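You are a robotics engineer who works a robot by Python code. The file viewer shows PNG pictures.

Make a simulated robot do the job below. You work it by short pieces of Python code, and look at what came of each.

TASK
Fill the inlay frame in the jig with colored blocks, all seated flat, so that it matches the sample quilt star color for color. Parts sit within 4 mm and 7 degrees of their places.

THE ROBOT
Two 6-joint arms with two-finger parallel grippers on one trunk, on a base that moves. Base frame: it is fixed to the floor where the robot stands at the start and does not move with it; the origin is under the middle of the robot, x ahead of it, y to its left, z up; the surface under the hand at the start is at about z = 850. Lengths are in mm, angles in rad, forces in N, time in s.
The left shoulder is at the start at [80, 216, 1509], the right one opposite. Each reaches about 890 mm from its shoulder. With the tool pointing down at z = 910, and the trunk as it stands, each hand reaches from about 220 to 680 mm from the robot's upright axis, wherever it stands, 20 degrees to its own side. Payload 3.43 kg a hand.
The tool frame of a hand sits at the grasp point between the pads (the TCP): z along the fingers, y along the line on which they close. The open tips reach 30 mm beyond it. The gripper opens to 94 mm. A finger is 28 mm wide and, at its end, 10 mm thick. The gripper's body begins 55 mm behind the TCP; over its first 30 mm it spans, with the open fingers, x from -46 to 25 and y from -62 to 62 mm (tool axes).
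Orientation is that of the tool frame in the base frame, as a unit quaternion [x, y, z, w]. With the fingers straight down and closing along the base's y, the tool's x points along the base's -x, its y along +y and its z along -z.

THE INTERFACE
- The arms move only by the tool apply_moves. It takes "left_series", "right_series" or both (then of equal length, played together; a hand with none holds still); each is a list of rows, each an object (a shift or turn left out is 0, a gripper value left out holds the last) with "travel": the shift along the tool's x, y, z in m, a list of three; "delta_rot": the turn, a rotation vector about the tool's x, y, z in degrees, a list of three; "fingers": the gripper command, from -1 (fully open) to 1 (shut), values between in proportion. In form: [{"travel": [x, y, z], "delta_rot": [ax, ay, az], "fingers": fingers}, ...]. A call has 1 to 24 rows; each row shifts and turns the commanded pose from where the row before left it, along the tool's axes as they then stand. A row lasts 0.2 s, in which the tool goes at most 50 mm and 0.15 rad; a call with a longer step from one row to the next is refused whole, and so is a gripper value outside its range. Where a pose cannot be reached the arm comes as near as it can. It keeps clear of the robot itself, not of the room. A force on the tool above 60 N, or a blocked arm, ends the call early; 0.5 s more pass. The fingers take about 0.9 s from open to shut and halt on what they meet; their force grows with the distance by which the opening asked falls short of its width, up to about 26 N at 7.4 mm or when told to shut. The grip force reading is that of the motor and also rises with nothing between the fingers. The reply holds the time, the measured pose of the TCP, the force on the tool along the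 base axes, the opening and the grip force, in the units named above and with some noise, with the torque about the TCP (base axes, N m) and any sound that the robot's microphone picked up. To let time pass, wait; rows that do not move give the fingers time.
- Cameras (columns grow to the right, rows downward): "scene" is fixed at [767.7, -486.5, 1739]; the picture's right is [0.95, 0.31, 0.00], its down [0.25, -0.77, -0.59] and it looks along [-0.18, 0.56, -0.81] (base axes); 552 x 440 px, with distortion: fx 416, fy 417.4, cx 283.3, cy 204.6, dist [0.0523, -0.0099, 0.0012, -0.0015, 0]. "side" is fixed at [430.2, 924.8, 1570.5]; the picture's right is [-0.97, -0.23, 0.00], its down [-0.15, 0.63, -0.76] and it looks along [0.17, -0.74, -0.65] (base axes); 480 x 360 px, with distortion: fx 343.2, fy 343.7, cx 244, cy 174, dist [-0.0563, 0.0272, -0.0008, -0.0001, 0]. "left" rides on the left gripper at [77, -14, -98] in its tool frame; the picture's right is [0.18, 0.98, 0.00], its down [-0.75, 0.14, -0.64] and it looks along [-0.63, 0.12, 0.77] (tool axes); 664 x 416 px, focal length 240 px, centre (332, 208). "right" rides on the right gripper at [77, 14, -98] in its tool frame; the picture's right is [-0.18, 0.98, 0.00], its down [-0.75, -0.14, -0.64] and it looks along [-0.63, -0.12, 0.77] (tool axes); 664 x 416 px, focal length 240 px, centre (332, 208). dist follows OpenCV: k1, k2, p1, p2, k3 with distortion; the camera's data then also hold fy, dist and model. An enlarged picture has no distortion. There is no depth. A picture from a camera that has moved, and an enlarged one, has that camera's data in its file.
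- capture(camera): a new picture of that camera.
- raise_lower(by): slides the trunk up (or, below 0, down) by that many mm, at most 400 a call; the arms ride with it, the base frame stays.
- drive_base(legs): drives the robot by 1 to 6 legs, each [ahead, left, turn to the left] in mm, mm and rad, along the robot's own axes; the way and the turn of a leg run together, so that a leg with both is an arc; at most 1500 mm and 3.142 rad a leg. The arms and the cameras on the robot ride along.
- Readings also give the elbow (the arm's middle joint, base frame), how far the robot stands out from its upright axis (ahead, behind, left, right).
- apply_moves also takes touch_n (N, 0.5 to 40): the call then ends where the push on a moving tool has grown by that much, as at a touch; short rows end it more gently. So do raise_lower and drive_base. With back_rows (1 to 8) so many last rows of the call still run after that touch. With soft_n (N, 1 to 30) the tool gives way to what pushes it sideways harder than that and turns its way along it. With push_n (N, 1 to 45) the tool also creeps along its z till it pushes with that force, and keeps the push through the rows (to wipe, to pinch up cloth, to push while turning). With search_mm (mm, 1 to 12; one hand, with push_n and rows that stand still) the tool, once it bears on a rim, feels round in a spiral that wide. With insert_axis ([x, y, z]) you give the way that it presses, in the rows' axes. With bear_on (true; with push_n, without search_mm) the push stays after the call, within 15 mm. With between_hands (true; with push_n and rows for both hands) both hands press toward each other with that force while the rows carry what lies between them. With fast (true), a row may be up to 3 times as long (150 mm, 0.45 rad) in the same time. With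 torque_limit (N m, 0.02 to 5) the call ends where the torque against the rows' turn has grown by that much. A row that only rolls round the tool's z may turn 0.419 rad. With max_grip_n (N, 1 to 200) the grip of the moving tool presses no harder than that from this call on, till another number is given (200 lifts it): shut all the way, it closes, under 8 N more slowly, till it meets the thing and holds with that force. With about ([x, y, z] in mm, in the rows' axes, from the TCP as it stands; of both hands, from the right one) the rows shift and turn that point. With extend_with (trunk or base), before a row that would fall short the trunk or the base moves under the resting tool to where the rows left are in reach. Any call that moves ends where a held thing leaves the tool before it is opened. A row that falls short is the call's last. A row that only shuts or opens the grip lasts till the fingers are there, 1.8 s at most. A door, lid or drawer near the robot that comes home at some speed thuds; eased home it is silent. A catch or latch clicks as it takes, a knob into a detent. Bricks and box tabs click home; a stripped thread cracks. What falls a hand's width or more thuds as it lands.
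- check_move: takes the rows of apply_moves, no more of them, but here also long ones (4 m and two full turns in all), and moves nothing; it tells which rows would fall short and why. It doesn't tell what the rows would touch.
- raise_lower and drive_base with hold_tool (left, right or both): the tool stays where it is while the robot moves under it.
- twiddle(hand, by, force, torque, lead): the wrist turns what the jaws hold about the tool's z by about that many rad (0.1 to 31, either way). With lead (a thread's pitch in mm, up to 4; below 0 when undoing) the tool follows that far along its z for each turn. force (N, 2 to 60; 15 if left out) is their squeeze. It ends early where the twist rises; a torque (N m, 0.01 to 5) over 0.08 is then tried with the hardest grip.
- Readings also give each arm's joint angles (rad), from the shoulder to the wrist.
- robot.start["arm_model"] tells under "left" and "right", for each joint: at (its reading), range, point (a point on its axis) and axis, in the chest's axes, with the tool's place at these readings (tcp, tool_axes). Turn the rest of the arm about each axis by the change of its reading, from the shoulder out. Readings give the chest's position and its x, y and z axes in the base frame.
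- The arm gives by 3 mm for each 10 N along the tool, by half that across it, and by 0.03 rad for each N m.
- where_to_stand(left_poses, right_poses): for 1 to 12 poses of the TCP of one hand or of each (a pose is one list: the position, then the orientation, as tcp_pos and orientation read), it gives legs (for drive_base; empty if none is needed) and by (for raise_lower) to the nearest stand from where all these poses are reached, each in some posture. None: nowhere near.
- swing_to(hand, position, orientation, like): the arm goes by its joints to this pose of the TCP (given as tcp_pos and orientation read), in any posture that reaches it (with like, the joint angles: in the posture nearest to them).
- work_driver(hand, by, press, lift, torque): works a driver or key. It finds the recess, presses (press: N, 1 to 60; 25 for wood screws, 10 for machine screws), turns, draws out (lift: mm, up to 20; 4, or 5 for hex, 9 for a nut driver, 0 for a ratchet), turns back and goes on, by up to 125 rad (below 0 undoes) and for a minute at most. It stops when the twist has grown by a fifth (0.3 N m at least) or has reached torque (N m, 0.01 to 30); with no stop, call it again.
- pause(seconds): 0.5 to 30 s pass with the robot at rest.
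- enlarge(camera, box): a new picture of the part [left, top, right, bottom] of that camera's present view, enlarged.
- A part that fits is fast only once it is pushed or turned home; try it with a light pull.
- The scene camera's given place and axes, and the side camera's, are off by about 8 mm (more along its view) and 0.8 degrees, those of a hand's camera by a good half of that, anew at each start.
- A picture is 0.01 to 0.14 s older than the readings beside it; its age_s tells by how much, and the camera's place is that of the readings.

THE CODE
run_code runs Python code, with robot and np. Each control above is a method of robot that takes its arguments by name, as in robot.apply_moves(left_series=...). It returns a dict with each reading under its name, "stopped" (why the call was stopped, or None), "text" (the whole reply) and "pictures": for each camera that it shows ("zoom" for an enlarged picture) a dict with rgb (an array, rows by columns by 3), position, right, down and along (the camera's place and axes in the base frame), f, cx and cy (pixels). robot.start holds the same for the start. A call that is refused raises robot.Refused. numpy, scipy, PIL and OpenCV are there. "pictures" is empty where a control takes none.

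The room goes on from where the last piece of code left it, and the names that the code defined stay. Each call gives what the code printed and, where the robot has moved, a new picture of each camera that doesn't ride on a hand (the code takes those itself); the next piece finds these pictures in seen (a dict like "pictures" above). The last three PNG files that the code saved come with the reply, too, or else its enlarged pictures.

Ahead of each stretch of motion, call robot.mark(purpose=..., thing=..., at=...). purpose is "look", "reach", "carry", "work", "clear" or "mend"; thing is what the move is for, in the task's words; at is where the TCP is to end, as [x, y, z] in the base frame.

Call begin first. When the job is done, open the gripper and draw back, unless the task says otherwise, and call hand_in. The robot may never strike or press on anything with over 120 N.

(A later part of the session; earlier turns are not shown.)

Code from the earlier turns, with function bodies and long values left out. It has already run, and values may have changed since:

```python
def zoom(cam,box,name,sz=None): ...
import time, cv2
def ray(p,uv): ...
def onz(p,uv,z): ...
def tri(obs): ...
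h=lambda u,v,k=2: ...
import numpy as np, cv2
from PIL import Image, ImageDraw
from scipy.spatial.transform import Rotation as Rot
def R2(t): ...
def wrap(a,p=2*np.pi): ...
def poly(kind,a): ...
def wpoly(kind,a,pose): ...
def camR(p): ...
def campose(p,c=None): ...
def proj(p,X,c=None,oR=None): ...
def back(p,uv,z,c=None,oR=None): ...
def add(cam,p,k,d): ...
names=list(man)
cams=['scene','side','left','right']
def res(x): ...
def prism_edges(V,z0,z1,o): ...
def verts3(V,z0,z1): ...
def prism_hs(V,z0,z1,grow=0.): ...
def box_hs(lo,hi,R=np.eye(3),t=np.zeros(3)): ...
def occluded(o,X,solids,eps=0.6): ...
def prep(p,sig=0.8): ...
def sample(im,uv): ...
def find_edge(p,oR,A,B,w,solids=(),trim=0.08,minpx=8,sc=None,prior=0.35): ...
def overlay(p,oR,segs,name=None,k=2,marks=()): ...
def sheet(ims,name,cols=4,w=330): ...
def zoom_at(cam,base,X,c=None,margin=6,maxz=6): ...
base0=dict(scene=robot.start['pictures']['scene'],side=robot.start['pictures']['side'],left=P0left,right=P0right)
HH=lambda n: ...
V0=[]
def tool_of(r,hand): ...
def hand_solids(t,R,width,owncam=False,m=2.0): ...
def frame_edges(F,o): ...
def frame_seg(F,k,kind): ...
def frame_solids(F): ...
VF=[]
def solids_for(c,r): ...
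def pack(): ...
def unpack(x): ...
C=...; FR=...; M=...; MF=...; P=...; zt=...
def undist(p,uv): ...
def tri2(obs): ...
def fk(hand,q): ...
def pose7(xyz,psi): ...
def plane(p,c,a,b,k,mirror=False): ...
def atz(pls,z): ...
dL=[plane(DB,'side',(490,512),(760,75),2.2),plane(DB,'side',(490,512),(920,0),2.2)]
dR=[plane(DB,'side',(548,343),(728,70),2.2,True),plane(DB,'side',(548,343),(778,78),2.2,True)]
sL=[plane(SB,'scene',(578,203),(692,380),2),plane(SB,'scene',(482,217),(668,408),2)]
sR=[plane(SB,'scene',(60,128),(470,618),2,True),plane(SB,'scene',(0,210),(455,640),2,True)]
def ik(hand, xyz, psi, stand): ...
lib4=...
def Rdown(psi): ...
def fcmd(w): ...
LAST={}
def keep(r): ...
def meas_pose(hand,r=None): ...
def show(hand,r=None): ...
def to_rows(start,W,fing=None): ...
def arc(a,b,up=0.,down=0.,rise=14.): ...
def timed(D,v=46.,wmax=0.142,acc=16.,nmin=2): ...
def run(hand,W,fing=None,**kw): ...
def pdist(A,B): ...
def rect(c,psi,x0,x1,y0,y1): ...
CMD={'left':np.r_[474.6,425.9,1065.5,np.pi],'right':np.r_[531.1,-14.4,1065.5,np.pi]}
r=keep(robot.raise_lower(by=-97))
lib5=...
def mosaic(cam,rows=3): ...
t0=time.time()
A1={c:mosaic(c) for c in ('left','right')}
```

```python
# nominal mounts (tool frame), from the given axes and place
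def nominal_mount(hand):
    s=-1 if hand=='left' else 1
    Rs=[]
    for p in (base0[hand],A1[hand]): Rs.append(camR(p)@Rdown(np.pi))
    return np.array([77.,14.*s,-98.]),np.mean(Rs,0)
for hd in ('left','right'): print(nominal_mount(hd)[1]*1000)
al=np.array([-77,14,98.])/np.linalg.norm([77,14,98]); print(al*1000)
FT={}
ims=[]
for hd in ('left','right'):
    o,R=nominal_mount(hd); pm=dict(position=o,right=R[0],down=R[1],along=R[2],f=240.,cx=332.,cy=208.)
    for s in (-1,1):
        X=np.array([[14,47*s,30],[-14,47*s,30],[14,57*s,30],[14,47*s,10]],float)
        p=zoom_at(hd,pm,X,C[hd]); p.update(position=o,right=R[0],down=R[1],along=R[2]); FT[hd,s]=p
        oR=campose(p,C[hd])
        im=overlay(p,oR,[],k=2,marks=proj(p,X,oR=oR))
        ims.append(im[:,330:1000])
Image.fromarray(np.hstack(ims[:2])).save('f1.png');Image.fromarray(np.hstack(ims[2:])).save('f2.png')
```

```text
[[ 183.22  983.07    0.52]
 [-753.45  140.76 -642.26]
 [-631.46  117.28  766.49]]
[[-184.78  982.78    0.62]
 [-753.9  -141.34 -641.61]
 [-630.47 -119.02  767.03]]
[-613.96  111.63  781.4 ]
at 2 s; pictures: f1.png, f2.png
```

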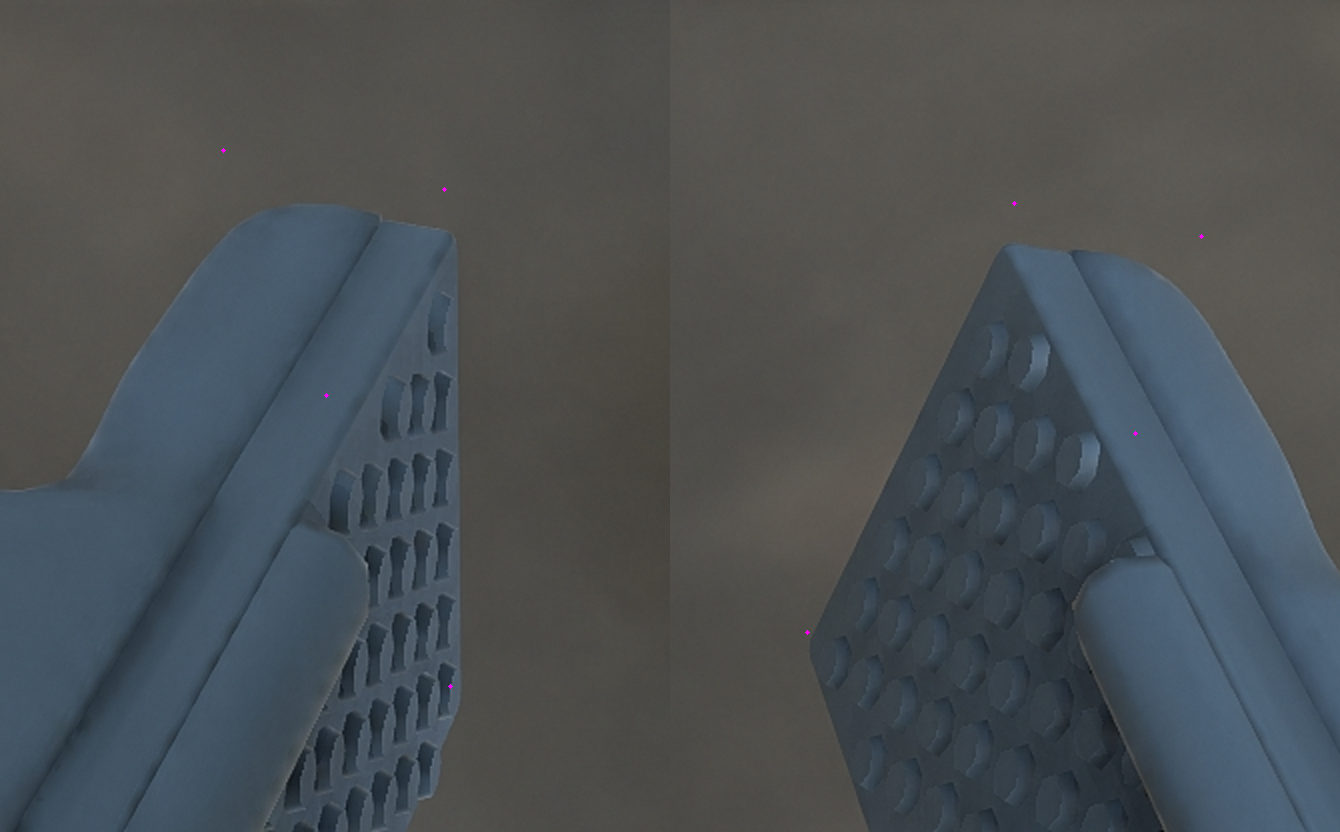

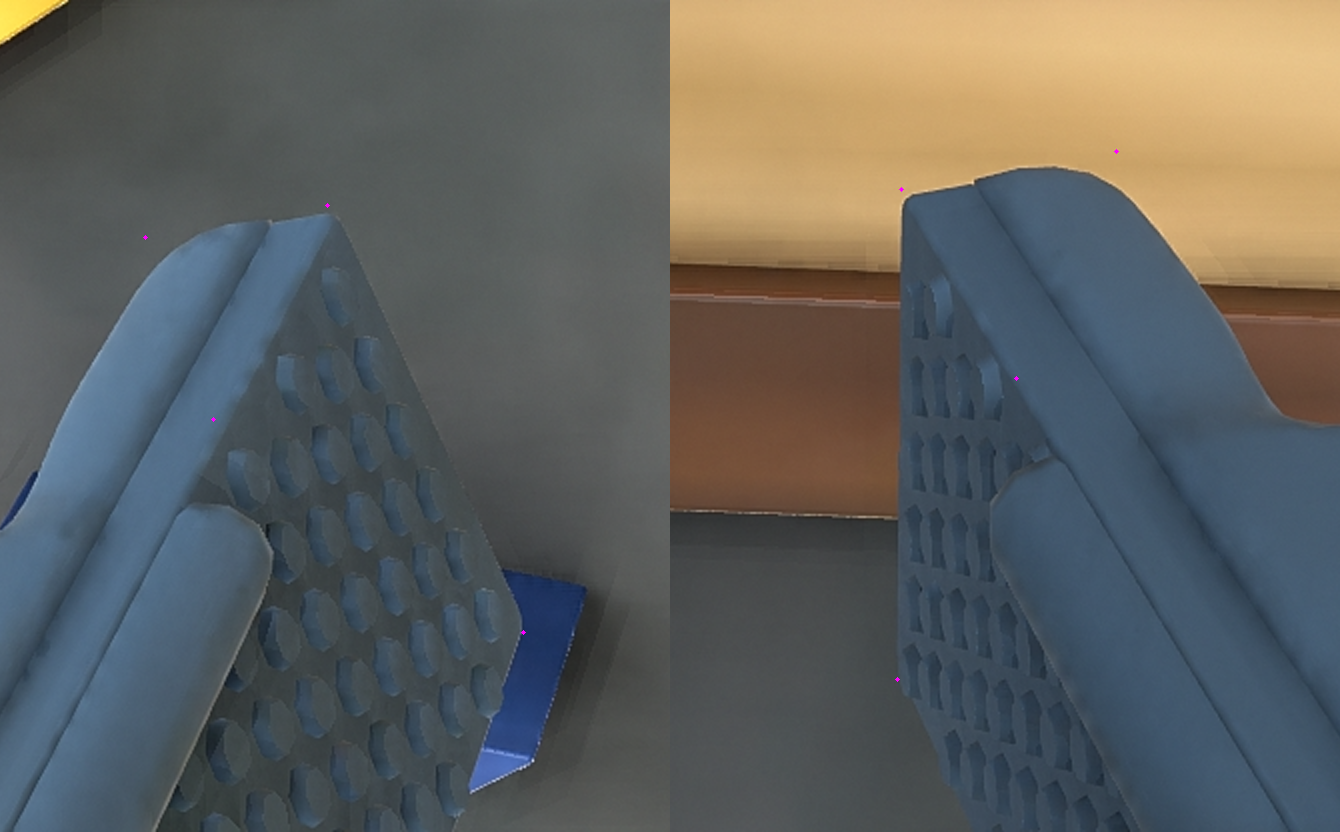

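```python
lib6=r'''
PAR={}   # name -> array
def solve(groups,free,iters=8,verbose=False):
    """groups: (deps,fn,robust). Gauss-Newton with Cauchy weights on the free blocks"""
    free=[k for k in free]; idx={};n=0
    for k in free: idx[k]=np.arange(n,n+len(PAR[k])); n+=len(PAR[k])
    gs=[g for g in groups if any(d in idx for d in g[0])]
    for it in range(iters):
        Hs=np.eye(n)*1e-6; b=np.zeros(n); allr=[]
        for deps,fn,rob in gs:
            r0=fn(); cols=[];ii=[]
            for d in deps:
                if d not in idx: continue
                for j in range(len(PAR[d])):
                    old=PAR[d][j]; PAR[d][j]=old+1e-5; cols.append((fn()-r0)/1e-5); PAR[d][j]=old; ii.append(idx[d][j])
            J=np.array(cols).T; sc=2.0*max(1,2.0**(3-it))
            w=1/(1+(r0/sc)**2) if rob else np.ones(len(r0))
            Hs[np.ix_(ii,ii)]+=J.T@(J*w[:,None]); b[ii]+=J.T@(w*r0)
            if rob: allr+=list(r0)
        dx=-np.linalg.solve(Hs,b)
        for k in free: PAR[k]+=dx[idx[k]]
    cov=np.linalg.inv(Hs); allr=np.array(allr)
    if verbose and len(allr): print('n',len(allr),'med',round(float(np.median(np.abs(allr))),2),'out',int((np.abs(allr)>4).sum()))
    return {k:np.sqrt(np.diag(cov))[idx[k]] for k in free}
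def rv(v): return cv2.Rodrigues(np.asarray(v,float))[0]
MOUNT={}
def mount(hand):
    o,R=MOUNT[hand]; c=PAR['C'+hand]; return o+c[:3]@R, rv(c[3:]).T@R
class Stop:
    def __init__(s,cam,p,cmd=None,read=None):
        s.cam=cam; s.p=p; s.meas={}; s.key='C'+cam
        if cam in('left','right'):
            s.cmd=np.array(cmd if cmd is not None else p['cmd']); s.read=read or p['read']; Stop.n+=1; s.id='S%d'%Stop.n; PAR[s.id]=np.zeros(6); s.deps=[s.key,s.id]
            s.t1,s.R1=tool_of(s.read,cam); o,R=MOUNT[cam]; s.R2=camR(p).T@R; s.t2=np.array(p['position'])-s.R2@o
            PAR[s.id][:3]=(s.t1+s.t2)/2-s.cmd[:3]; PAR[s.id][3:]=Rot.from_matrix(s.R2@Rdown(s.cmd[3]).T).as_rotvec()
        else: s.deps=[s.key]; s.id=None; s.read=read or dict(LAST); s.oR0=campose(p)
    def tool(s):
        d=PAR[s.id]; return s.cmd[:3]+d[:3], rv(d[3:])@Rdown(s.cmd[3])
    def oR(s):
        if s.id is None:
            o,R=s.oR0; c=PAR[s.key]; return o+c[:3]@R, rv(c[3:]).T@R
        t,Rt=s.tool(); o,R=mount(s.cam); return t+Rt@o, R@Rt.T
    def prior(s):
        def fn():
            t,R=s.tool(); lg=lambda A: np.array([A[2,1]-A[1,2],A[0,2]-A[2,0],A[1,0]-A[0,1]])/2
            return np.r_[(t-s.t1)/0.6,(t-s.t2)/0.6,lg(R@s.R1.T)/0.002,lg(R@s.R2.T)/0.0015]
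        return ([s.id],fn,False)
    def solids(s):
        S=[]
        for hnd in ('left','right'):
            t,R=s.tool() if hnd==s.cam else tool_of(s.read,hnd)
            S+=hand_solids(t,R,s.read[hnd+'_grip_width'],owncam=(s.cam==hnd),m=1.5 if s.cam==hnd else 6)
        return S
Stop.n=0
OBJ={}  # name -> (parameter key, 'table'|'floor')
def zfloor(): return PAR['zt'][0]+PAR['FD'][2]
def overts(n,key,on):
    a,hg=PAR['D'+dk(n)]; z=PAR['zt'][0] if on=='table' else zfloor()
    V=wpoly(n[1],a,PAR[key]); return V,z,z+hg
def dk(n): return n[1]+('l' if n[0] in 'cy' else 'h')
def FRv(): f=PAR['FD']; z=PAR['zt'][0]; return np.r_[PAR['FP'],f[0],f[1],z+f[2],z+f[3]]
def packm(p,e,a,b,sig):
    wt=min(1,e[1]/8)*min(1,e[2]/50)**.5/sig
    return [(a,b,t,(q[0]-p['cx'])/p['f'],(q[1]-p['cy'])/p['f'],nn[0]*p['f']*wt,nn[1]*p['f']*wt) for t,q,nn in e[0]]
def edge_res(X,m,oR):
    A=X[m[:,0].astype(int)];B=X[m[:,1].astype(int)]; d=(A+m[:,2:3]*(B-A)-oR[0])@oR[1].T
    return ((d[:,:2]/d[:,2:]-m[:,3:5])*m[:,5:7]).sum(1)
FK_=[(k,kd) for k in range(4) for kd in('it','ib','ot')]
def frame_X():
    F=FRv(); return np.array([q for k,kd in FK_ for q in frame_seg(F,k,kd)])
def obj_solids(skip=None,grow=0.4,only=None):
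    return [prism_hs(*overts(n,*OBJ[n]),grow=grow) for n in OBJ if n!=skip and OBJ[n] is not None and (only is None or OBJ[n][1]==only)]
def measure_obj(s,n,wmm,p=None,extra=(),kinds=None,sig=0.5,wmin=2.0):
    p=p or s.p; key,on=OBJ[n]; oR=s.oR(); V,z0,z1=overts(n,key,on); X=verts3(V,z0,z1)
    dist=((X.mean(0)-oR[0])@oR[1][2])
    if dist<30: return []
    so=s.solids()+list(extra)+(obj_solids(n,only='floor')+frame_solids(FRv()) if on=='floor' else obj_solids(n,only='table'))
    m=[]
    for i,j,kd in prism_edges(V,z0,z1,oR[0]):
        if kinds and kd not in kinds: continue
        e=find_edge(p,oR,X[i],X[j],max(wmin,wmm*p['f']/dist),so,minpx=14)
        if e and e[1]>1.5: m+=packm(p,e,i,j,sig)
    return m
def measure_frame(s,wmm,p=None,extra=(),sig=0.5):
    p=p or s.p; oR=s.oR(); F=FRv(); E=frame_edges(F,oR[0]); so=s.solids()+list(extra)+obj_solids(grow=1.2,only='floor'); m=[]
    for k,kd in E:
        if kd=='it' and (k,'ib') in E: continue
        A,B=frame_seg(F,k,kd); i=2*FK_.index((k,kd))
        for t0,t1 in ((0,1/3),(1/3,2/3),(2/3,1)):
            a,b=A+t0*(B-A),A+t1*(B-A); dist=((a+b)/2-oR[0])@oR[1][2]
            if dist<30: continue
            e=find_edge(p,oR,a,b,max(2.0,wmm*p['f']/dist),so,trim=0.04,minpx=25)
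            if e and e[1]>1.5: m+=packm(p,([(t0+t*(t1-t0),q,nn) for t,q,nn in e[0]],e[1],e[2]),i,i+1,sig)
    return m
def put(s,n,m):
    k=('F',) if n=='F' else (n,)+OBJ[n]
    if len(m): s.meas[k]=np.array(m)
    else: s.meas.pop(k,None)
def groups_of(s):
    G=[s.prior()] if s.id else []
    for k,m in s.meas.items():
        if k[0]=='F': G.append((s.deps+['FP','FD','zt'],(lambda m=m: edge_res(frame_X(),m,s.oR())),True))
        else: G.append((s.deps+[k[1],'D'+dk(k[0]),'zt']+(['FD'] if k[2]=='floor' else []),(lambda m=m,k=k: edge_res(verts3(*overts(*k)),m,s.oR())),True))
    return G
def prior(key,mean,sig): 
    mean=np.array(mean,float); sig=np.array(sig,float)
    return ([key],lambda:(PAR[key]-mean)/sig,False)
def draw(s,name,p=None,k=1,box=None,extra=(),scale=None):
    p=p or s.p; oR=s.oR(); segs=[frame_seg(FRv(),*e) for e in frame_edges(FRv(),oR[0])]
    for n in OBJ:
        if OBJ[n] is None: continue
        V,z0,z1=overts(n,*OBJ[n]); X=verts3(V,z0,z1)
        segs+=[(X[i],X[j]) for i,j,kd in prism_edges(V,z0,z1,oR[0]) if OBJ[n][1]=='table' or kd in('sil','in')]
    im=overlay(p,oR,segs+list(extra),k=k)
    if box: im=im[box[1]*k:box[3]*k,box[0]*k:box[2]*k]
    if scale: im=cv2.resize(im,None,fx=scale,fy=scale,interpolation=cv2.INTER_AREA)
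    if name: Image.fromarray(im).save(name)
    return im
def mosaic(cam,rows=3):
    ref=robot.capture(camera=cam)['pictures'][cam]['rgb'].astype(np.float32)
    im=np.zeros((416*rows,664*4,3),np.uint8)
    for j in range(rows):
        for i in range(4):
            p=robot.enlarge(camera=cam,box=[166*i,104*j,166*(i+1),104*(j+1)])['pictures']['zoom']
            assert abs(p['f']-960)<0.6 and abs(p['cx']-(1328-664*i))<0.6 and abs(p['cy']-(832-416*j))<0.6
            t=p['rgb'].astype(np.float32); rf=ref[104*j:104*(j+1),166*i:166*(i+1)]
            g=rf.mean((0,1))/t.mean((0,1))
            im[416*j:416*(j+1),664*i:664*(i+1)]=np.clip(t*g,0,255)
    q=dict(p); q.update(rgb=im,f=960.,cx=1328.,cy=832.,cam=cam,cmd=CMD[cam].copy(),read=dict(LAST))
    return q
'''
open('lib6.py','w').write(lib6); exec(lib6)
a=np.array([-0.631,0.118,0.7667]); 
for hd,sg in (('left',1),('right',-1)):
    al=a*[1,sg,1]; al/=np.linalg.norm(al); rt=np.array([al[1],-al[0],0]); rt/=np.linalg.norm(rt); MOUNT[hd]=(np.array([77.,-14.*sg,-98.]),np.array([rt,np.cross(al,rt),al])); print(MOUNT[hd][1]*1000)
for c in cams: PAR['C'+c]=C[c].copy()
PAR['zt']=np.array([zt]);PAR['FP']=FR[:3].copy();PAR['FD']=np.array([81.4,101.,6.,11.])
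PAR.update(DSl=np.array([53.2,15.7]),DSh=np.array([53.2,25.8]),DTl=np.array([51.9,15.7]),DTh=np.array([51.9,25.8]),pad=np.array([13.]))
for n in names: PAR[n]=P[n].copy(); OBJ[n]=(n,'table')
cmd0={'left':np.r_[474.6,425.9,1065.5,np.pi],'right':np.r_[531.1,-14.4,1065.5,np.pi]}
S0={c:Stop(c,base0[c],cmd0.get(c),robot.start) for c in cams}
A1={c:mosaic(c) for c in ('left','right')}
S1={c:Stop(c,A1[c]) for c in A1}
fc={('left',-1):[(455,231),(461,703)],('left',1):[(1005-670,242),(809-670,650)],('right',-1):[(335,212),(523,627)],('right',1):[(904-670,197),(901-670,688)]}
GP=[]
for (hd,sg),uv in fc.items():
    q=(np.array(uv,float)+[330,0])/2
    GP.append((['C'+hd,'pad'],(lambda hd=hd,sg=sg,q=q:(proj(FT[hd,sg],np.array([[PAR['pad'][0],47.05*sg,30],[-PAR['pad'][0],47.05*sg,30]]),oR=mount(hd))-q).ravel()/2.0),False))
for c in cams: GP.append(prior('C'+c,np.zeros(6),[5]*3+[.008]*3 if c in('scene','side') else [2.7]*3+[.0045]*3))
GP+=[prior('zt',[850],[5]),prior('pad',[13.5],[1]),prior('DSl',[53.2,16],[.05,.3]),prior('DSh',[53.2,26],[.1,.3]),prior('DTl',[52.07,16],[.2,.3]),prior('DTh',[52.07,26],[.2,.3]),prior('FD',[81.4,101,6,11],[.3,1,.5,.5])]
GLOB=['C'+c for c in cams]+['zt','FP','FD','DSl','DSh','DTl','DTh','pad']
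for c in cams:
    s=S0[c]
    for cc,n,p in V0:
        if cc==c:
            if s.id: PAR[s.id][:]=np.r_[s.t2-s.cmd[:3],Rot.from_matrix(s.R2@Rdown(np.pi).T).as_rotvec()]
            put(s,n,measure_obj(s,n,1.2,p=p))
    put(s,'F',sum([measure_frame(s,1.2,p=p) for cc,p in VF if cc==c],[]))
STOPS=list(S0.values())
def glob(iters=8):
    keys=sorted({k[1] for s in STOPS for k in s.meas if k[0]!='F'})
    G=GP+[g for s in STOPS for g in groups_of(s)]+[prior(k,PAR[k].copy(),[3,3,.1]) for k in keys]
    sd=solve(G,GLOB+keys+[s.id for s in STOPS if s.id],iters,True)
    for k in GLOB:
        f=np.array([1,1,1,57.3,57.3,57.3]) if k[0]=='C' else (np.array([1,1,57.3]) if k=='FP' else 1)
        print(k,PAR[k]*f,'+-',sd[k]*f)
glob()
for c in S1: draw(S1[c],c+'1.png',scale=0.66)
```

```text
[[ 183.82  982.96    0.  ]
 [-753.67  140.94 -641.97]
 [-631.03  118.01  766.73]]
[[-183.82  982.96    0.  ]
 [-753.67 -140.94 -641.97]
 [-631.03 -118.01  766.73]]
n 774 med 0.38 out 0
Cscene [-2.31 -3.41 -1.71  0.33 -0.43  0.02] +- [0.92 0.62 0.76 0.02 0.04 0.05]
Cside [ 4.26  1.57 -1.75 -0.32  0.05 -0.2 ] +- [1.   0.63 0.76 0.03 0.05 0.05]
Cleft [-2.85 -2.93  0.96 -0.29 -0.28 -0.4 ] +- [0.25 0.23 0.29 0.08 0.08 0.07]
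Cright [ 1.2   2.53 -1.06  0.28  0.04  0.14] +- [0.23 0.22 0.3  0.07 0.07 0.07]
zt [848.56] +- [0.43]
FP [486.86  79.87 -13.2 ] +- [0.32 0.31 0.06]
FD [ 81.35 100.88   6.26  11.19] +- [0.08 0.09 0.12 0.13]
DSl [53.24 15.64] +- [0.04 0.06]
DSh [53.17 26.06] +- [0.07 0.26]
DTl [51.99 15.7 ] +- [0.06 0.05]
DTh [51.75 25.81] +- [0.07 0.06]
pad [13.67] +- [0.09]
at 2 s; pictures: left1.png, right1.png
```

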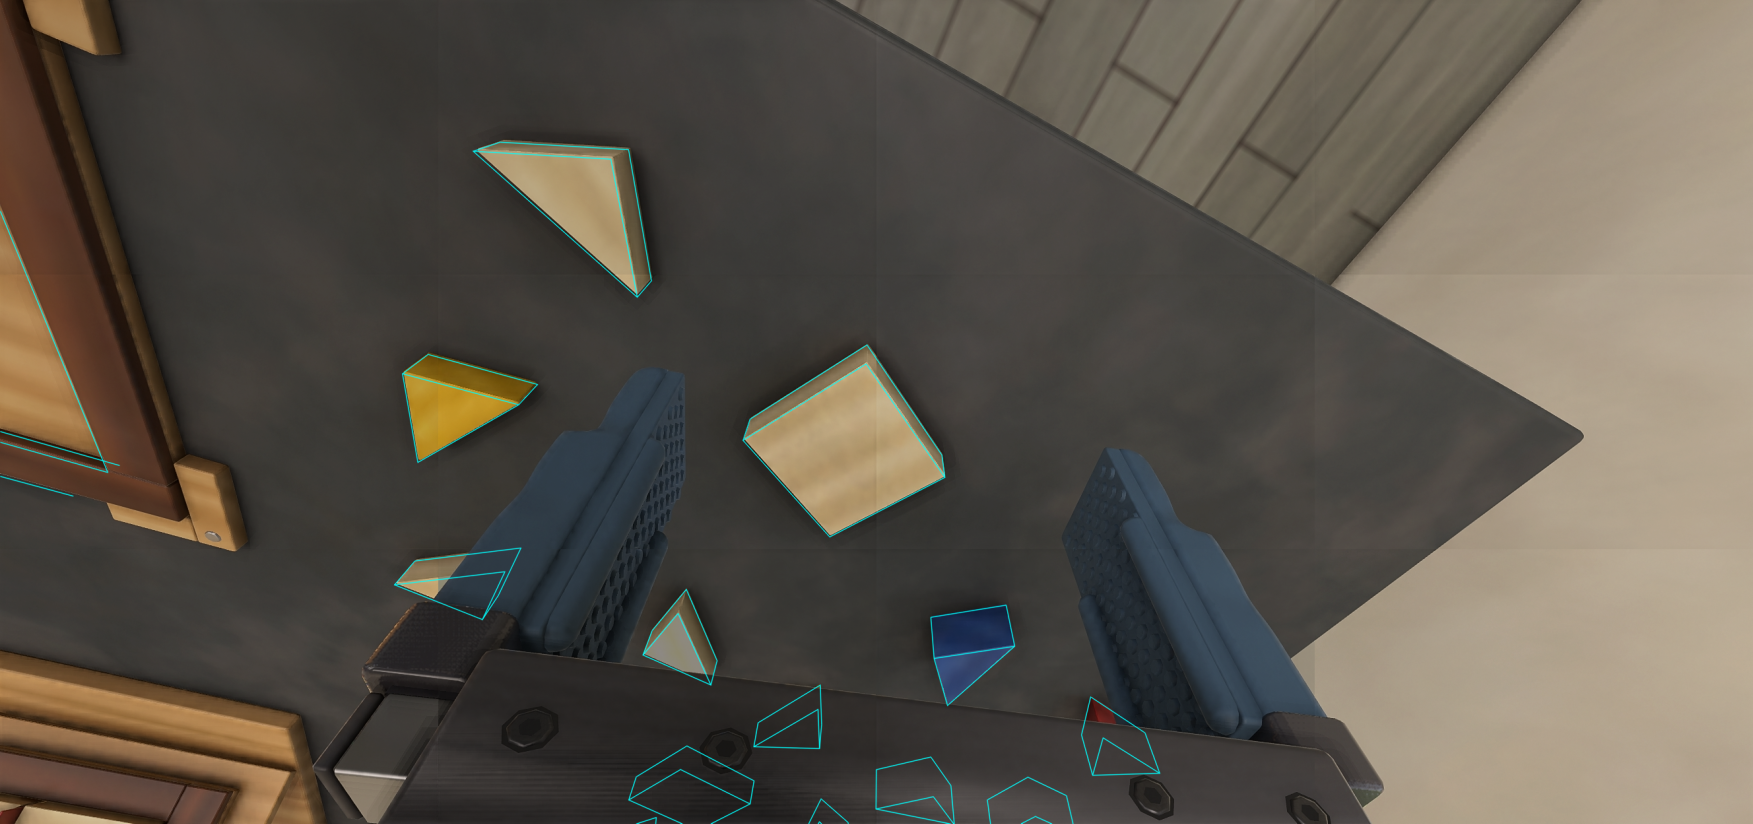

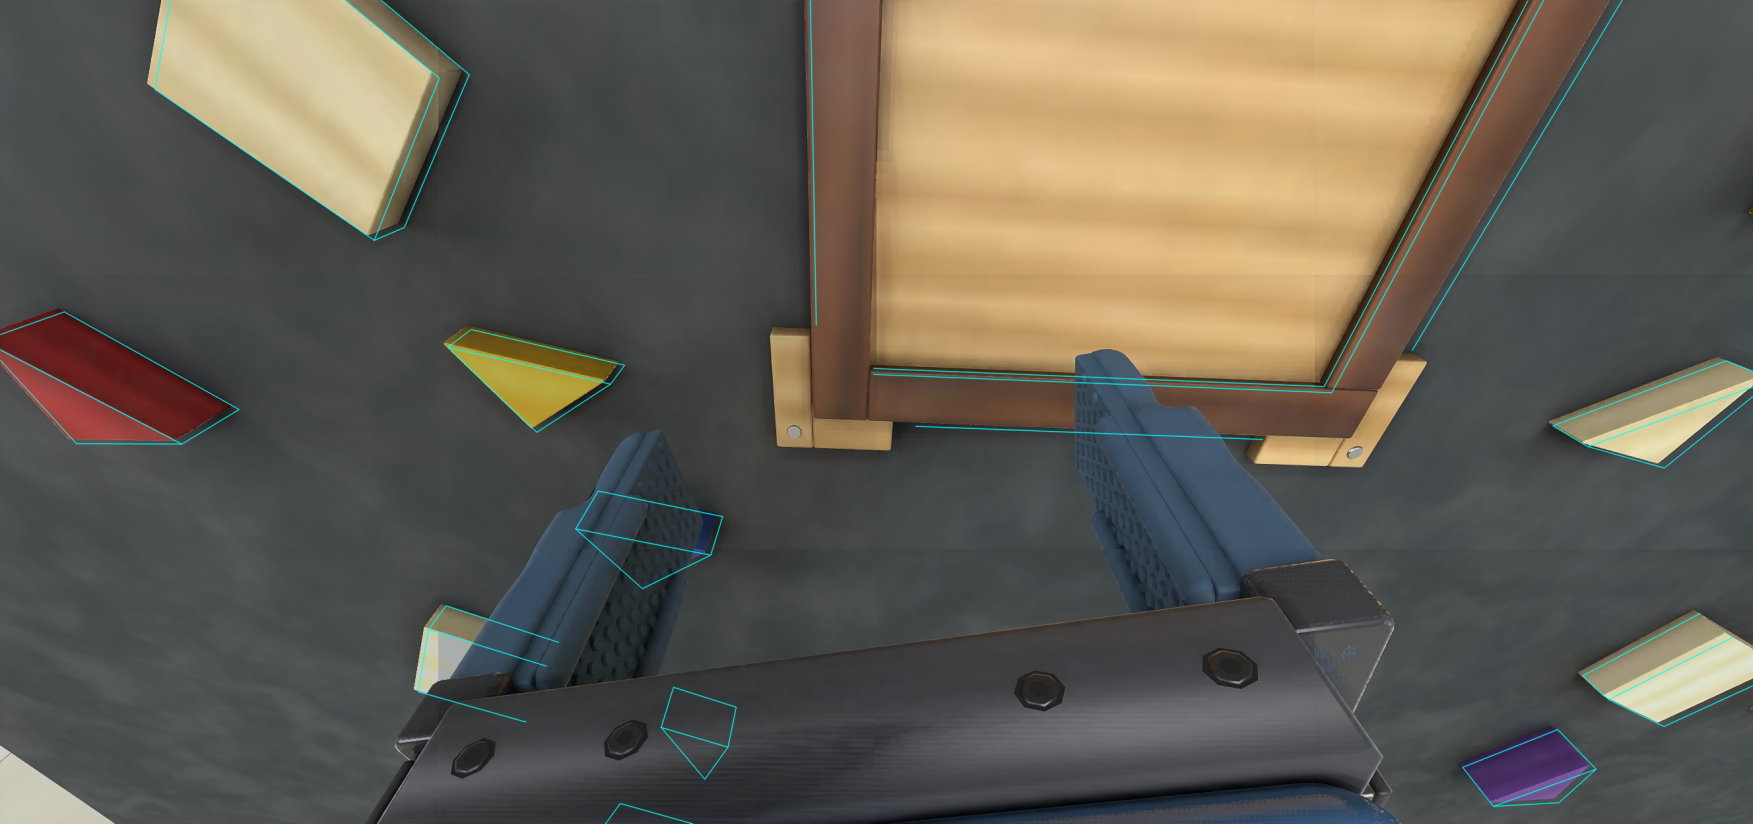

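```python
lib7=r'''
def visible_objs(s,maxd=420):
    out=[]; oR=s.oR(); H,W=s.p['rgb'].shape[:2]
    for n in OBJ:
        if OBJ[n] is None: continue
        X=verts3(*overts(n,*OBJ[n])); d=(X-oR[0])@oR[1][2]
        if d.min()<30 or np.linalg.norm(X.mean(0)-oR[0])>maxd: continue
        uv=proj(s.p,X,oR=oR)
        if ((uv>0)&(uv<[W,H])).all(1).any(): out.append(n)
    return out
PSIG={}
def localize(s,ws=(2.5,1.0,0.45),extra=(),loose=(),frame=True,verbose=True):
    """fit this stop's tool pose to the known things; 'loose' things are fitted too"""
    pri=[prior(OBJ[n][0],PAR[OBJ[n][0]].copy(),[1.5,1.5,.05]) for n in loose]
    for w in ws:
        for n in visible_objs(s): put(s,n,measure_obj(s,n,w,extra=extra))
        if frame: put(s,'F',measure_frame(s,w,extra=extra))
        sd=solve(groups_of(s)+pri,[s.id]+[OBJ[n][0] for n in loose],6,verbose and w==ws[-1])
    d=PAR[s.id]; t,R=s.tool()
    if verbose: print(s.cam,s.id,'true-cmd',d[:3],np.degrees(d[3:]),'sd',sd[s.id][:3],'| read-true',s.t1-t,s.t2-t,np.degrees(Rot.from_matrix(s.R2@R.T).as_rotvec()))
    return sd
'''
open('lib7.py','w').write(lib7); exec(lib7)
for c in S1: localize(S1[c]); STOPS.append(S1[c])
glob()
for s in STOPS:
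    if s.id:
        t,R=s.tool(); print(s.cam,PAR[s.id][:3],np.degrees(PAR[s.id][3:]),s.t1-t,s.t2-t)
def f2w(q):
    fp=PAR['FP']; return np.r_[fp[:2]+R2(fp[2])@np.array(q[:2]),fp[2]+q[2]]
def w2f(q):
    fp=PAR['FP']; return np.r_[R2(-fp[2])@(np.array(q[:2])-fp[:2]),q[2]-fp[2]]
print(np.degrees(PAR['cS3'][2]),PAR['cS3'])
stand=np.array([0,0,0,1412.5])
for psi in np.degrees(PAR['cS3'][2])+np.array([90,180]):
    print(psi,ik('right',[*PAR['cS3'][:2],886],np.radians(psi),stand))
```

```text
n 72 med 0.59 out 0
left S3 true-cmd [ 0.28 -0.43 -0.19] [ 0.   -0.04  0.01] sd [0.07 0.05 0.09] | read-true [-0.28 -0.37  0.29] [-0.42  0.85 -1.38] [ 0.01  0.01 -0.08]
n 78 med 0.41 out 0
right S4 true-cmd [1.21 0.92 0.13] [ 0.05  0.02 -0.04] sd [0.07 0.05 0.03] | read-true [-1.51 -1.82 -1.03] [-1.01 -0.59 -0.88] [-0.14  0.03 -0.05]
n 924 med 0.4 out 1
Cscene [-3.13 -2.7  -1.92  0.34 -0.42  0.05] +- [0.82 0.56 0.69 0.02 0.04 0.04]
Cside [ 4.4   2.02 -1.77 -0.31  0.07 -0.18] +- [0.9  0.58 0.7  0.03 0.05 0.04]
Cleft [-2.75 -2.88  0.92 -0.27 -0.31 -0.41] +- [0.2  0.19 0.28 0.06 0.06 0.05]
Cright [ 1.12  2.59 -1.11  0.3   0.07  0.18] +- [0.18 0.18 0.28 0.05 0.06 0.05]
zt [848.03] +- [0.34]
FP [486.3   79.52 -13.22] +- [0.26 0.24 0.05]
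FD [ 81.41 100.93   6.3   11.28] +- [0.07 0.08 0.1  0.11]
DSl [53.27 15.66] +- [0.04 0.05]
DSh [53.18 26.06] +- [0.07 0.26]
DTl [52.04 15.71] +- [0.05 0.04]
DTh [51.67 25.85] +- [0.06 0.05]
pad [13.67] +- [0.09]
left [-0.36 -0.58 -1.38] [ 0.   -0.03 -0.01] [ 0.16 -0.02  0.48] [-0.19 -0.32  0.4 ]
right [ 0.71  0.39 -0.82] [-0.    0.03 -0.06] [0.29 0.81 0.22] [0.65 0.32 0.29]
left [-0.08 -0.46 -0.56] [ 0.02 -0.02 -0.02] [ 0.08 -0.34  0.66] [-0.06  0.88 -1.  ]
right [ 0.66  0.51 -0.3 ] [ 0.01  0.02 -0.05] [-0.96 -1.41 -0.6 ] [-0.46 -0.18 -0.44]
36.05132905932091 [ 438.53 -150.09    0.63]
126.05132905932092 (array([-0.18,  0.03,  0.  ,  1.78,  0.  , -1.81, -1.12]), np.float64(486.29371484034357))
216.05132905932092 (array([-0.18,  0.03,  0.  ,  1.78,  0.  , -1.81,  0.45]), np.float64(486.29371484034357))
at 2 s; pictures: none, as the robot has not moved
```

```python
lib8=r'''
def obstacles(skip=()):
    O=[(n,)+overts(n,*OBJ[n])[::2] for n in OBJ if OBJ[n] is not None and n not in skip]
    F=FRv()
    for k in range(4): O.append(('lip%d'%k,rect(F[:2],F[2]+k*np.pi/2,F[3],F[4]+12,-F[4]-12,F[4]+12),F[6]))
    # sample stand as steps
    c=np.array([708.7,-95.]);th=np.radians(-13.2)
    O.append(('stand',rect(c,th,-2,195,-3,243),860.))
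    for x in range(15,200,15): O.append(('stand',rect(c,th,x,200,-3,243),min(1087,880+(x+15-20)*1.42)))
    return O
def hand_parts(q,w,held=None):
    z=q[2]; Ps=[]
    for s in(1,-1):
        a,b=sorted([s*w/2,s*(w/2+10)]); Ps.append(('tip',rect(q,q[3],-14,14,a,b),z-30))
        a,b=sorted([s*w/2,s*(w/2+17)]); Ps.append(('fing',rect(q,q[3],-16,16,a,b),z-12))
    Ps.append(('body',rect(q,q[3],-46,25,-64,64),z+55)); Ps.append(('up',rect(q,q[3],-75,110,-65,65),z+75))
    if held is not None:
        n,dx,dy,dth,dz=held; c=q[:2]+R2(q[3])@[dx,dy]
        Ps.append(('held',wpoly(n[1],PAR['D'+dk(n)][0],np.r_[c,q[3]+dth]),z+dz))
    return Ps
def clearance(D,w,held=None,skip=(),step=2):
    O=obstacles(skip); best=(99,)
    cs=np.array([V.mean(0) for n,V,zt_ in O]); rs=np.array([np.linalg.norm(V-V.mean(0),axis=1).max() for n,V,zt_ in O]); zs=np.array([o[2] for o in O])
    for i in list(range(0,len(D),step))+[len(D)-1]:
        q=D[i]
        for nm,V,zb in hand_parts(q,w,held):
            c=V.mean(0); r=np.linalg.norm(V-c,axis=1).max()
            for j in np.where((zb-zs<best[0])&(np.linalg.norm(cs-c,axis=1)-rs-r<best[0]))[0]:
                d=max(pdist(V,O[j][1]),zb-zs[j])
                if d<best[0]: best=(round(float(d),1),nm,O[j][0],i)
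    return best
def check(hand,W):
    W=np.array(W); 
    if len(W)>24: W=W[np.unique(np.linspace(0,len(W)-1,24).round().astype(int))]
    r=robot.check_move(**{hand+'_series':to_rows(CMD[hand],W)}); return r
def near_psi(a,ref): return ref+wrap(a-ref)
def grasp_pose(n,psi,tip):
    """TCP pose for gripping n with the tips 'tip' mm over its base"""
    key,on=OBJ[n]; q=PAR[key]; z=(PAR['zt'][0] if on=='table' else zfloor())+tip+30
    if n[1]=='S': return np.r_[q[:2],z,psi+wrap(q[2]-psi,np.pi/2)]
    return np.r_[q[:2]+13.0*np.array([np.cos(q[2]),np.sin(q[2])]),z,psi+wrap(q[2]+np.pi/2-psi,np.pi)]
def width_of(n): return 53.2 if n[1]=='S' else 26.0
def height_of(n): return 16. if n[0] in 'cy' else 26.
def reach(hand,n,psi,tip,up=0.,thing=None,rise=14.,go=True,over=12.,extra_open=20.):
    g=grasp_pose(n,psi,tip); b=g.copy(); b[2]=PAR['zt'][0]+height_of(n)+over+30
    D=arc(CMD[hand],b,up=up,down=0,rise=rise); W=timed(D); w=width_of(n)+extra_open; w0=LAST[hand+'_grip_width']
    k=int(np.argmax(W[:,2]>CMD[hand][2]+up-1))+1 if up>0 else 0
    k=min(k,len(W)-1); fing=[None]*k+[fcmd(w)]*(len(W)-k)
    c=check(hand,W)
    print('rows',len(W),'clear',clearance(D[20 if up>0 else 0:],max(w,w0)),clearance(D[20 if up>0 else 0:],min(w,w0)),'at grasp',clearance([g],w,skip=[n]),'|',c['text'][:300])
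    if go:
        robot.mark(purpose='reach',thing=thing or THING[n[:2]],at=[float(v) for v in g[:3]]); run(hand,W,fing); show(hand)
    return W
THING=dict(cS='cream square block',cT='cream triangle block',yT='yellow triangle block',bT='blue triangle block',rT='red triangle block',gS='green square block')
'''
open('lib8.py','w').write(lib8); exec(lib8)
W=reach('right','cS3',np.radians(216),7.5,go=False,rise=0)
print(W)
```

```text
rows 8 clear (20.2, 'tip', 'cS3', 192) (12.3, 'tip', 'cS3', 199) at grasp (33.5, 'fing', 'pT2', 0) | every row is in reach
[[ 527.49  -19.69  968.4     3.17]
 [ 517.47  -34.37  967.62    3.23]
 [ 501.03  -58.48  965.04    3.35]
 [ 481.38  -87.28  959.47    3.48]
 [ 461.74 -116.07  949.45    3.61]
 [ 445.44 -139.95  932.45    3.72]
 [ 439.05 -149.33  913.89    3.77]
 [ 438.53 -150.09  906.03    3.77]]
at 2 s; pictures: scene, side
```

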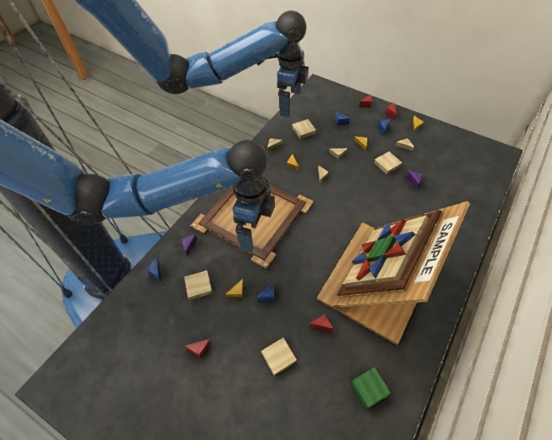

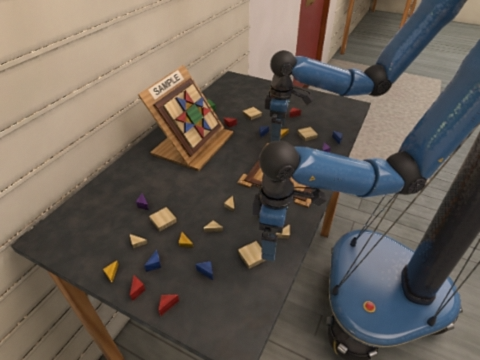

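```python
W=reach('right','cS3',np.radians(216),7.5,rise=0)
s=Stop('right',mosaic('right')); localize(s,loose=['cS3']); STOPS.append(s)
draw(s,'a.png',scale=0.6)
glob()
```

```text
rows 8 clear (20.2, 'tip', 'cS3', 192) (12.3, 'tip', 'cS3', 199) at grasp (33.5, 'fing', 'pT2', 0) | every row is in reach
right t=3.7 at [ 439.4 -150.4  904.5] psi -144.00 meas-cmd [ 0.87 -0.31 -1.53] -0.05 tilt [0.22 0.07] w 73.1 gf 0.0 F [0.2, 0.7, -0.7] chest 1412.6 stop None
n 44 med 0.94 out 2
right S5 true-cmd [-0.13  0.02 -0.51] [ 0.12 -0.2  -0.14] sd [0.05 0.05 0.03] | read-true [ 1.01 -0.33 -1.02] [-0.48  0.76 -0.22] [0.04 0.03 0.08]
n 968 med 0.41 out 2
Cscene [-3.04 -2.73 -1.77  0.34 -0.43  0.04] +- [0.72 0.53 0.62 0.02 0.04 0.03]
Cside [ 4.52  2.05 -1.64 -0.31  0.06 -0.18] +- [0.87 0.57 0.67 0.03 0.05 0.04]
Cleft [-2.77 -2.87  0.94 -0.26 -0.31 -0.41] +- [0.2  0.19 0.27 0.06 0.06 0.05]
Cright [ 1.19  2.54 -1.21  0.27  0.05  0.19] +- [0.17 0.17 0.28 0.05 0.05 0.05]
zt [847.97] +- [0.31]
FP [486.3   79.52 -13.2 ] +- [0.23 0.21 0.04]
FD [ 81.41 100.88   6.28  11.32] +- [0.06 0.07 0.09 0.09]
DSl [53.26 15.64] +- [0.03 0.05]
DSh [53.18 26.06] +- [0.07 0.26]
DTl [52.05 15.69] +- [0.05 0.04]
DTh [51.74 25.86] +- [0.05 0.05]
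pad [13.68] +- [0.09]
at 4 s; pictures: scene, side, a.png
```

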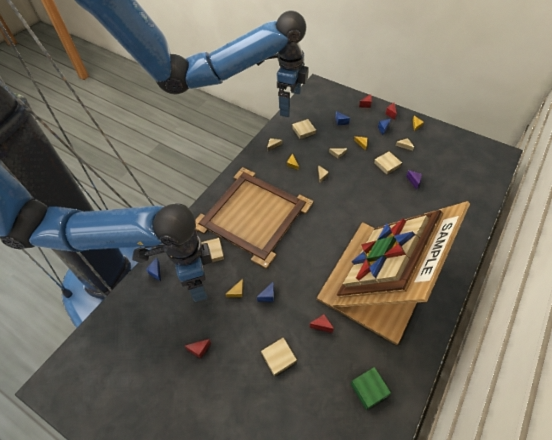

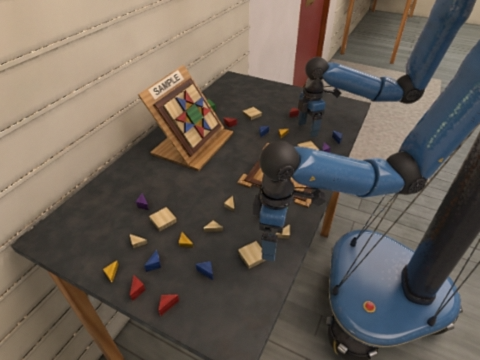

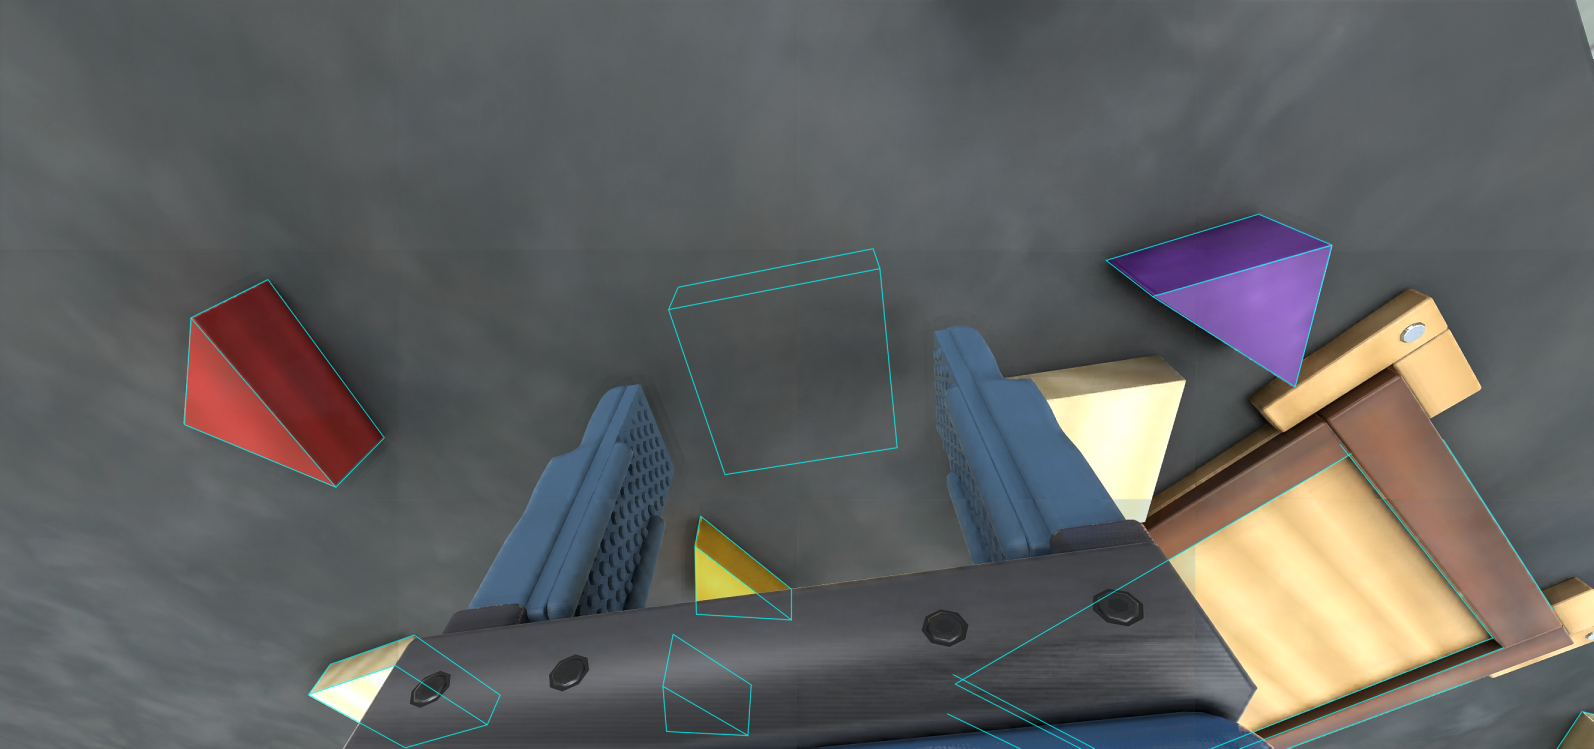

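```python
print(LAST['text'])
zoom('scene',[150,205,290,320],'a',2)
zoom('side',[270,95,350,165],'b',2)
p=robot.capture(camera='right')['pictures']['right']; Image.fromarray(p['rgb']).resize((1328,832),Image.LANCZOS).save('c.png')
```

```text
t: 3.7
left_tcp_pos: [474.7, 426.3, 966.6]
left_orientation: [0.0, 1.0, 0.001, 0.0]
left_contact_force: [0.2, -0.6, 0.1]
left_moment: [0.02, -0.02, 0.01]
left_grip_width: 94.1
left_gripper_force: 0.1
left_joint angles: [0.49, 0.3, 0.0, 1.691, 0.0, -1.991, -0.49]
left_elbow: [205.6, 283.1, 1074.5]
right_tcp_pos: [439.4, -150.4, 904.5]
right_orientation: [-0.309, 0.951, 0.0, 0.002]
right_contact_force: [0.2, 0.7, -0.7]
right_moment: [-0.01, 0.03, 0.01]
right_grip_width: 73.1
right_gripper_force: 0.0
right_joint angles: [-0.182, 0.033, 0.0, 1.838, 0.002, -1.869, -0.447]
right_elbow: [131.6, -207.2, 1051.3]
right joints allow a turn about the tool's z of: [3.316, -2.443]
trunk travel left (down, up): [-743.0, 97.0]
robot x, y, heading: [0.3, 1.8, -0.001]
stands out: [528.0, 332.0, 488.0, 304.0]
chest position: [0.1, 0.5, 1412.6]
chest axes: [[1.0, 0.0, -0.0004], [0.0, 1.0, -0.0002], [0.0004, 0.0002, 1.0]]
a (443, 552, 3) {'position': array([ 767.7, -486.5, 1739. ]), 'right': array([0.95, 0.31, 0.  ]), 'down': array([ 0.25, -0.77, -0.59]), 'along': array([-0.18,  0.56, -0.81]), 'f': 1614.9, 'cx': 519.8, 'cy': -1.4, 'age_s': 0.037}
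b (358, 480, 3) {'position': array([ 430.2,  924.8, 1570.5]), 'right': array([-0.97, -0.23,  0.  ]), 'down': array([-0.15,  0.63, -0.76]), 'along': array([ 0.17, -0.74, -0.65]), 'f': 1746.0, 'cx': -97.9, 'cy': 404.2, 'age_s': 0.039}
at 4 s; pictures: a.png, b.png, c.png
```

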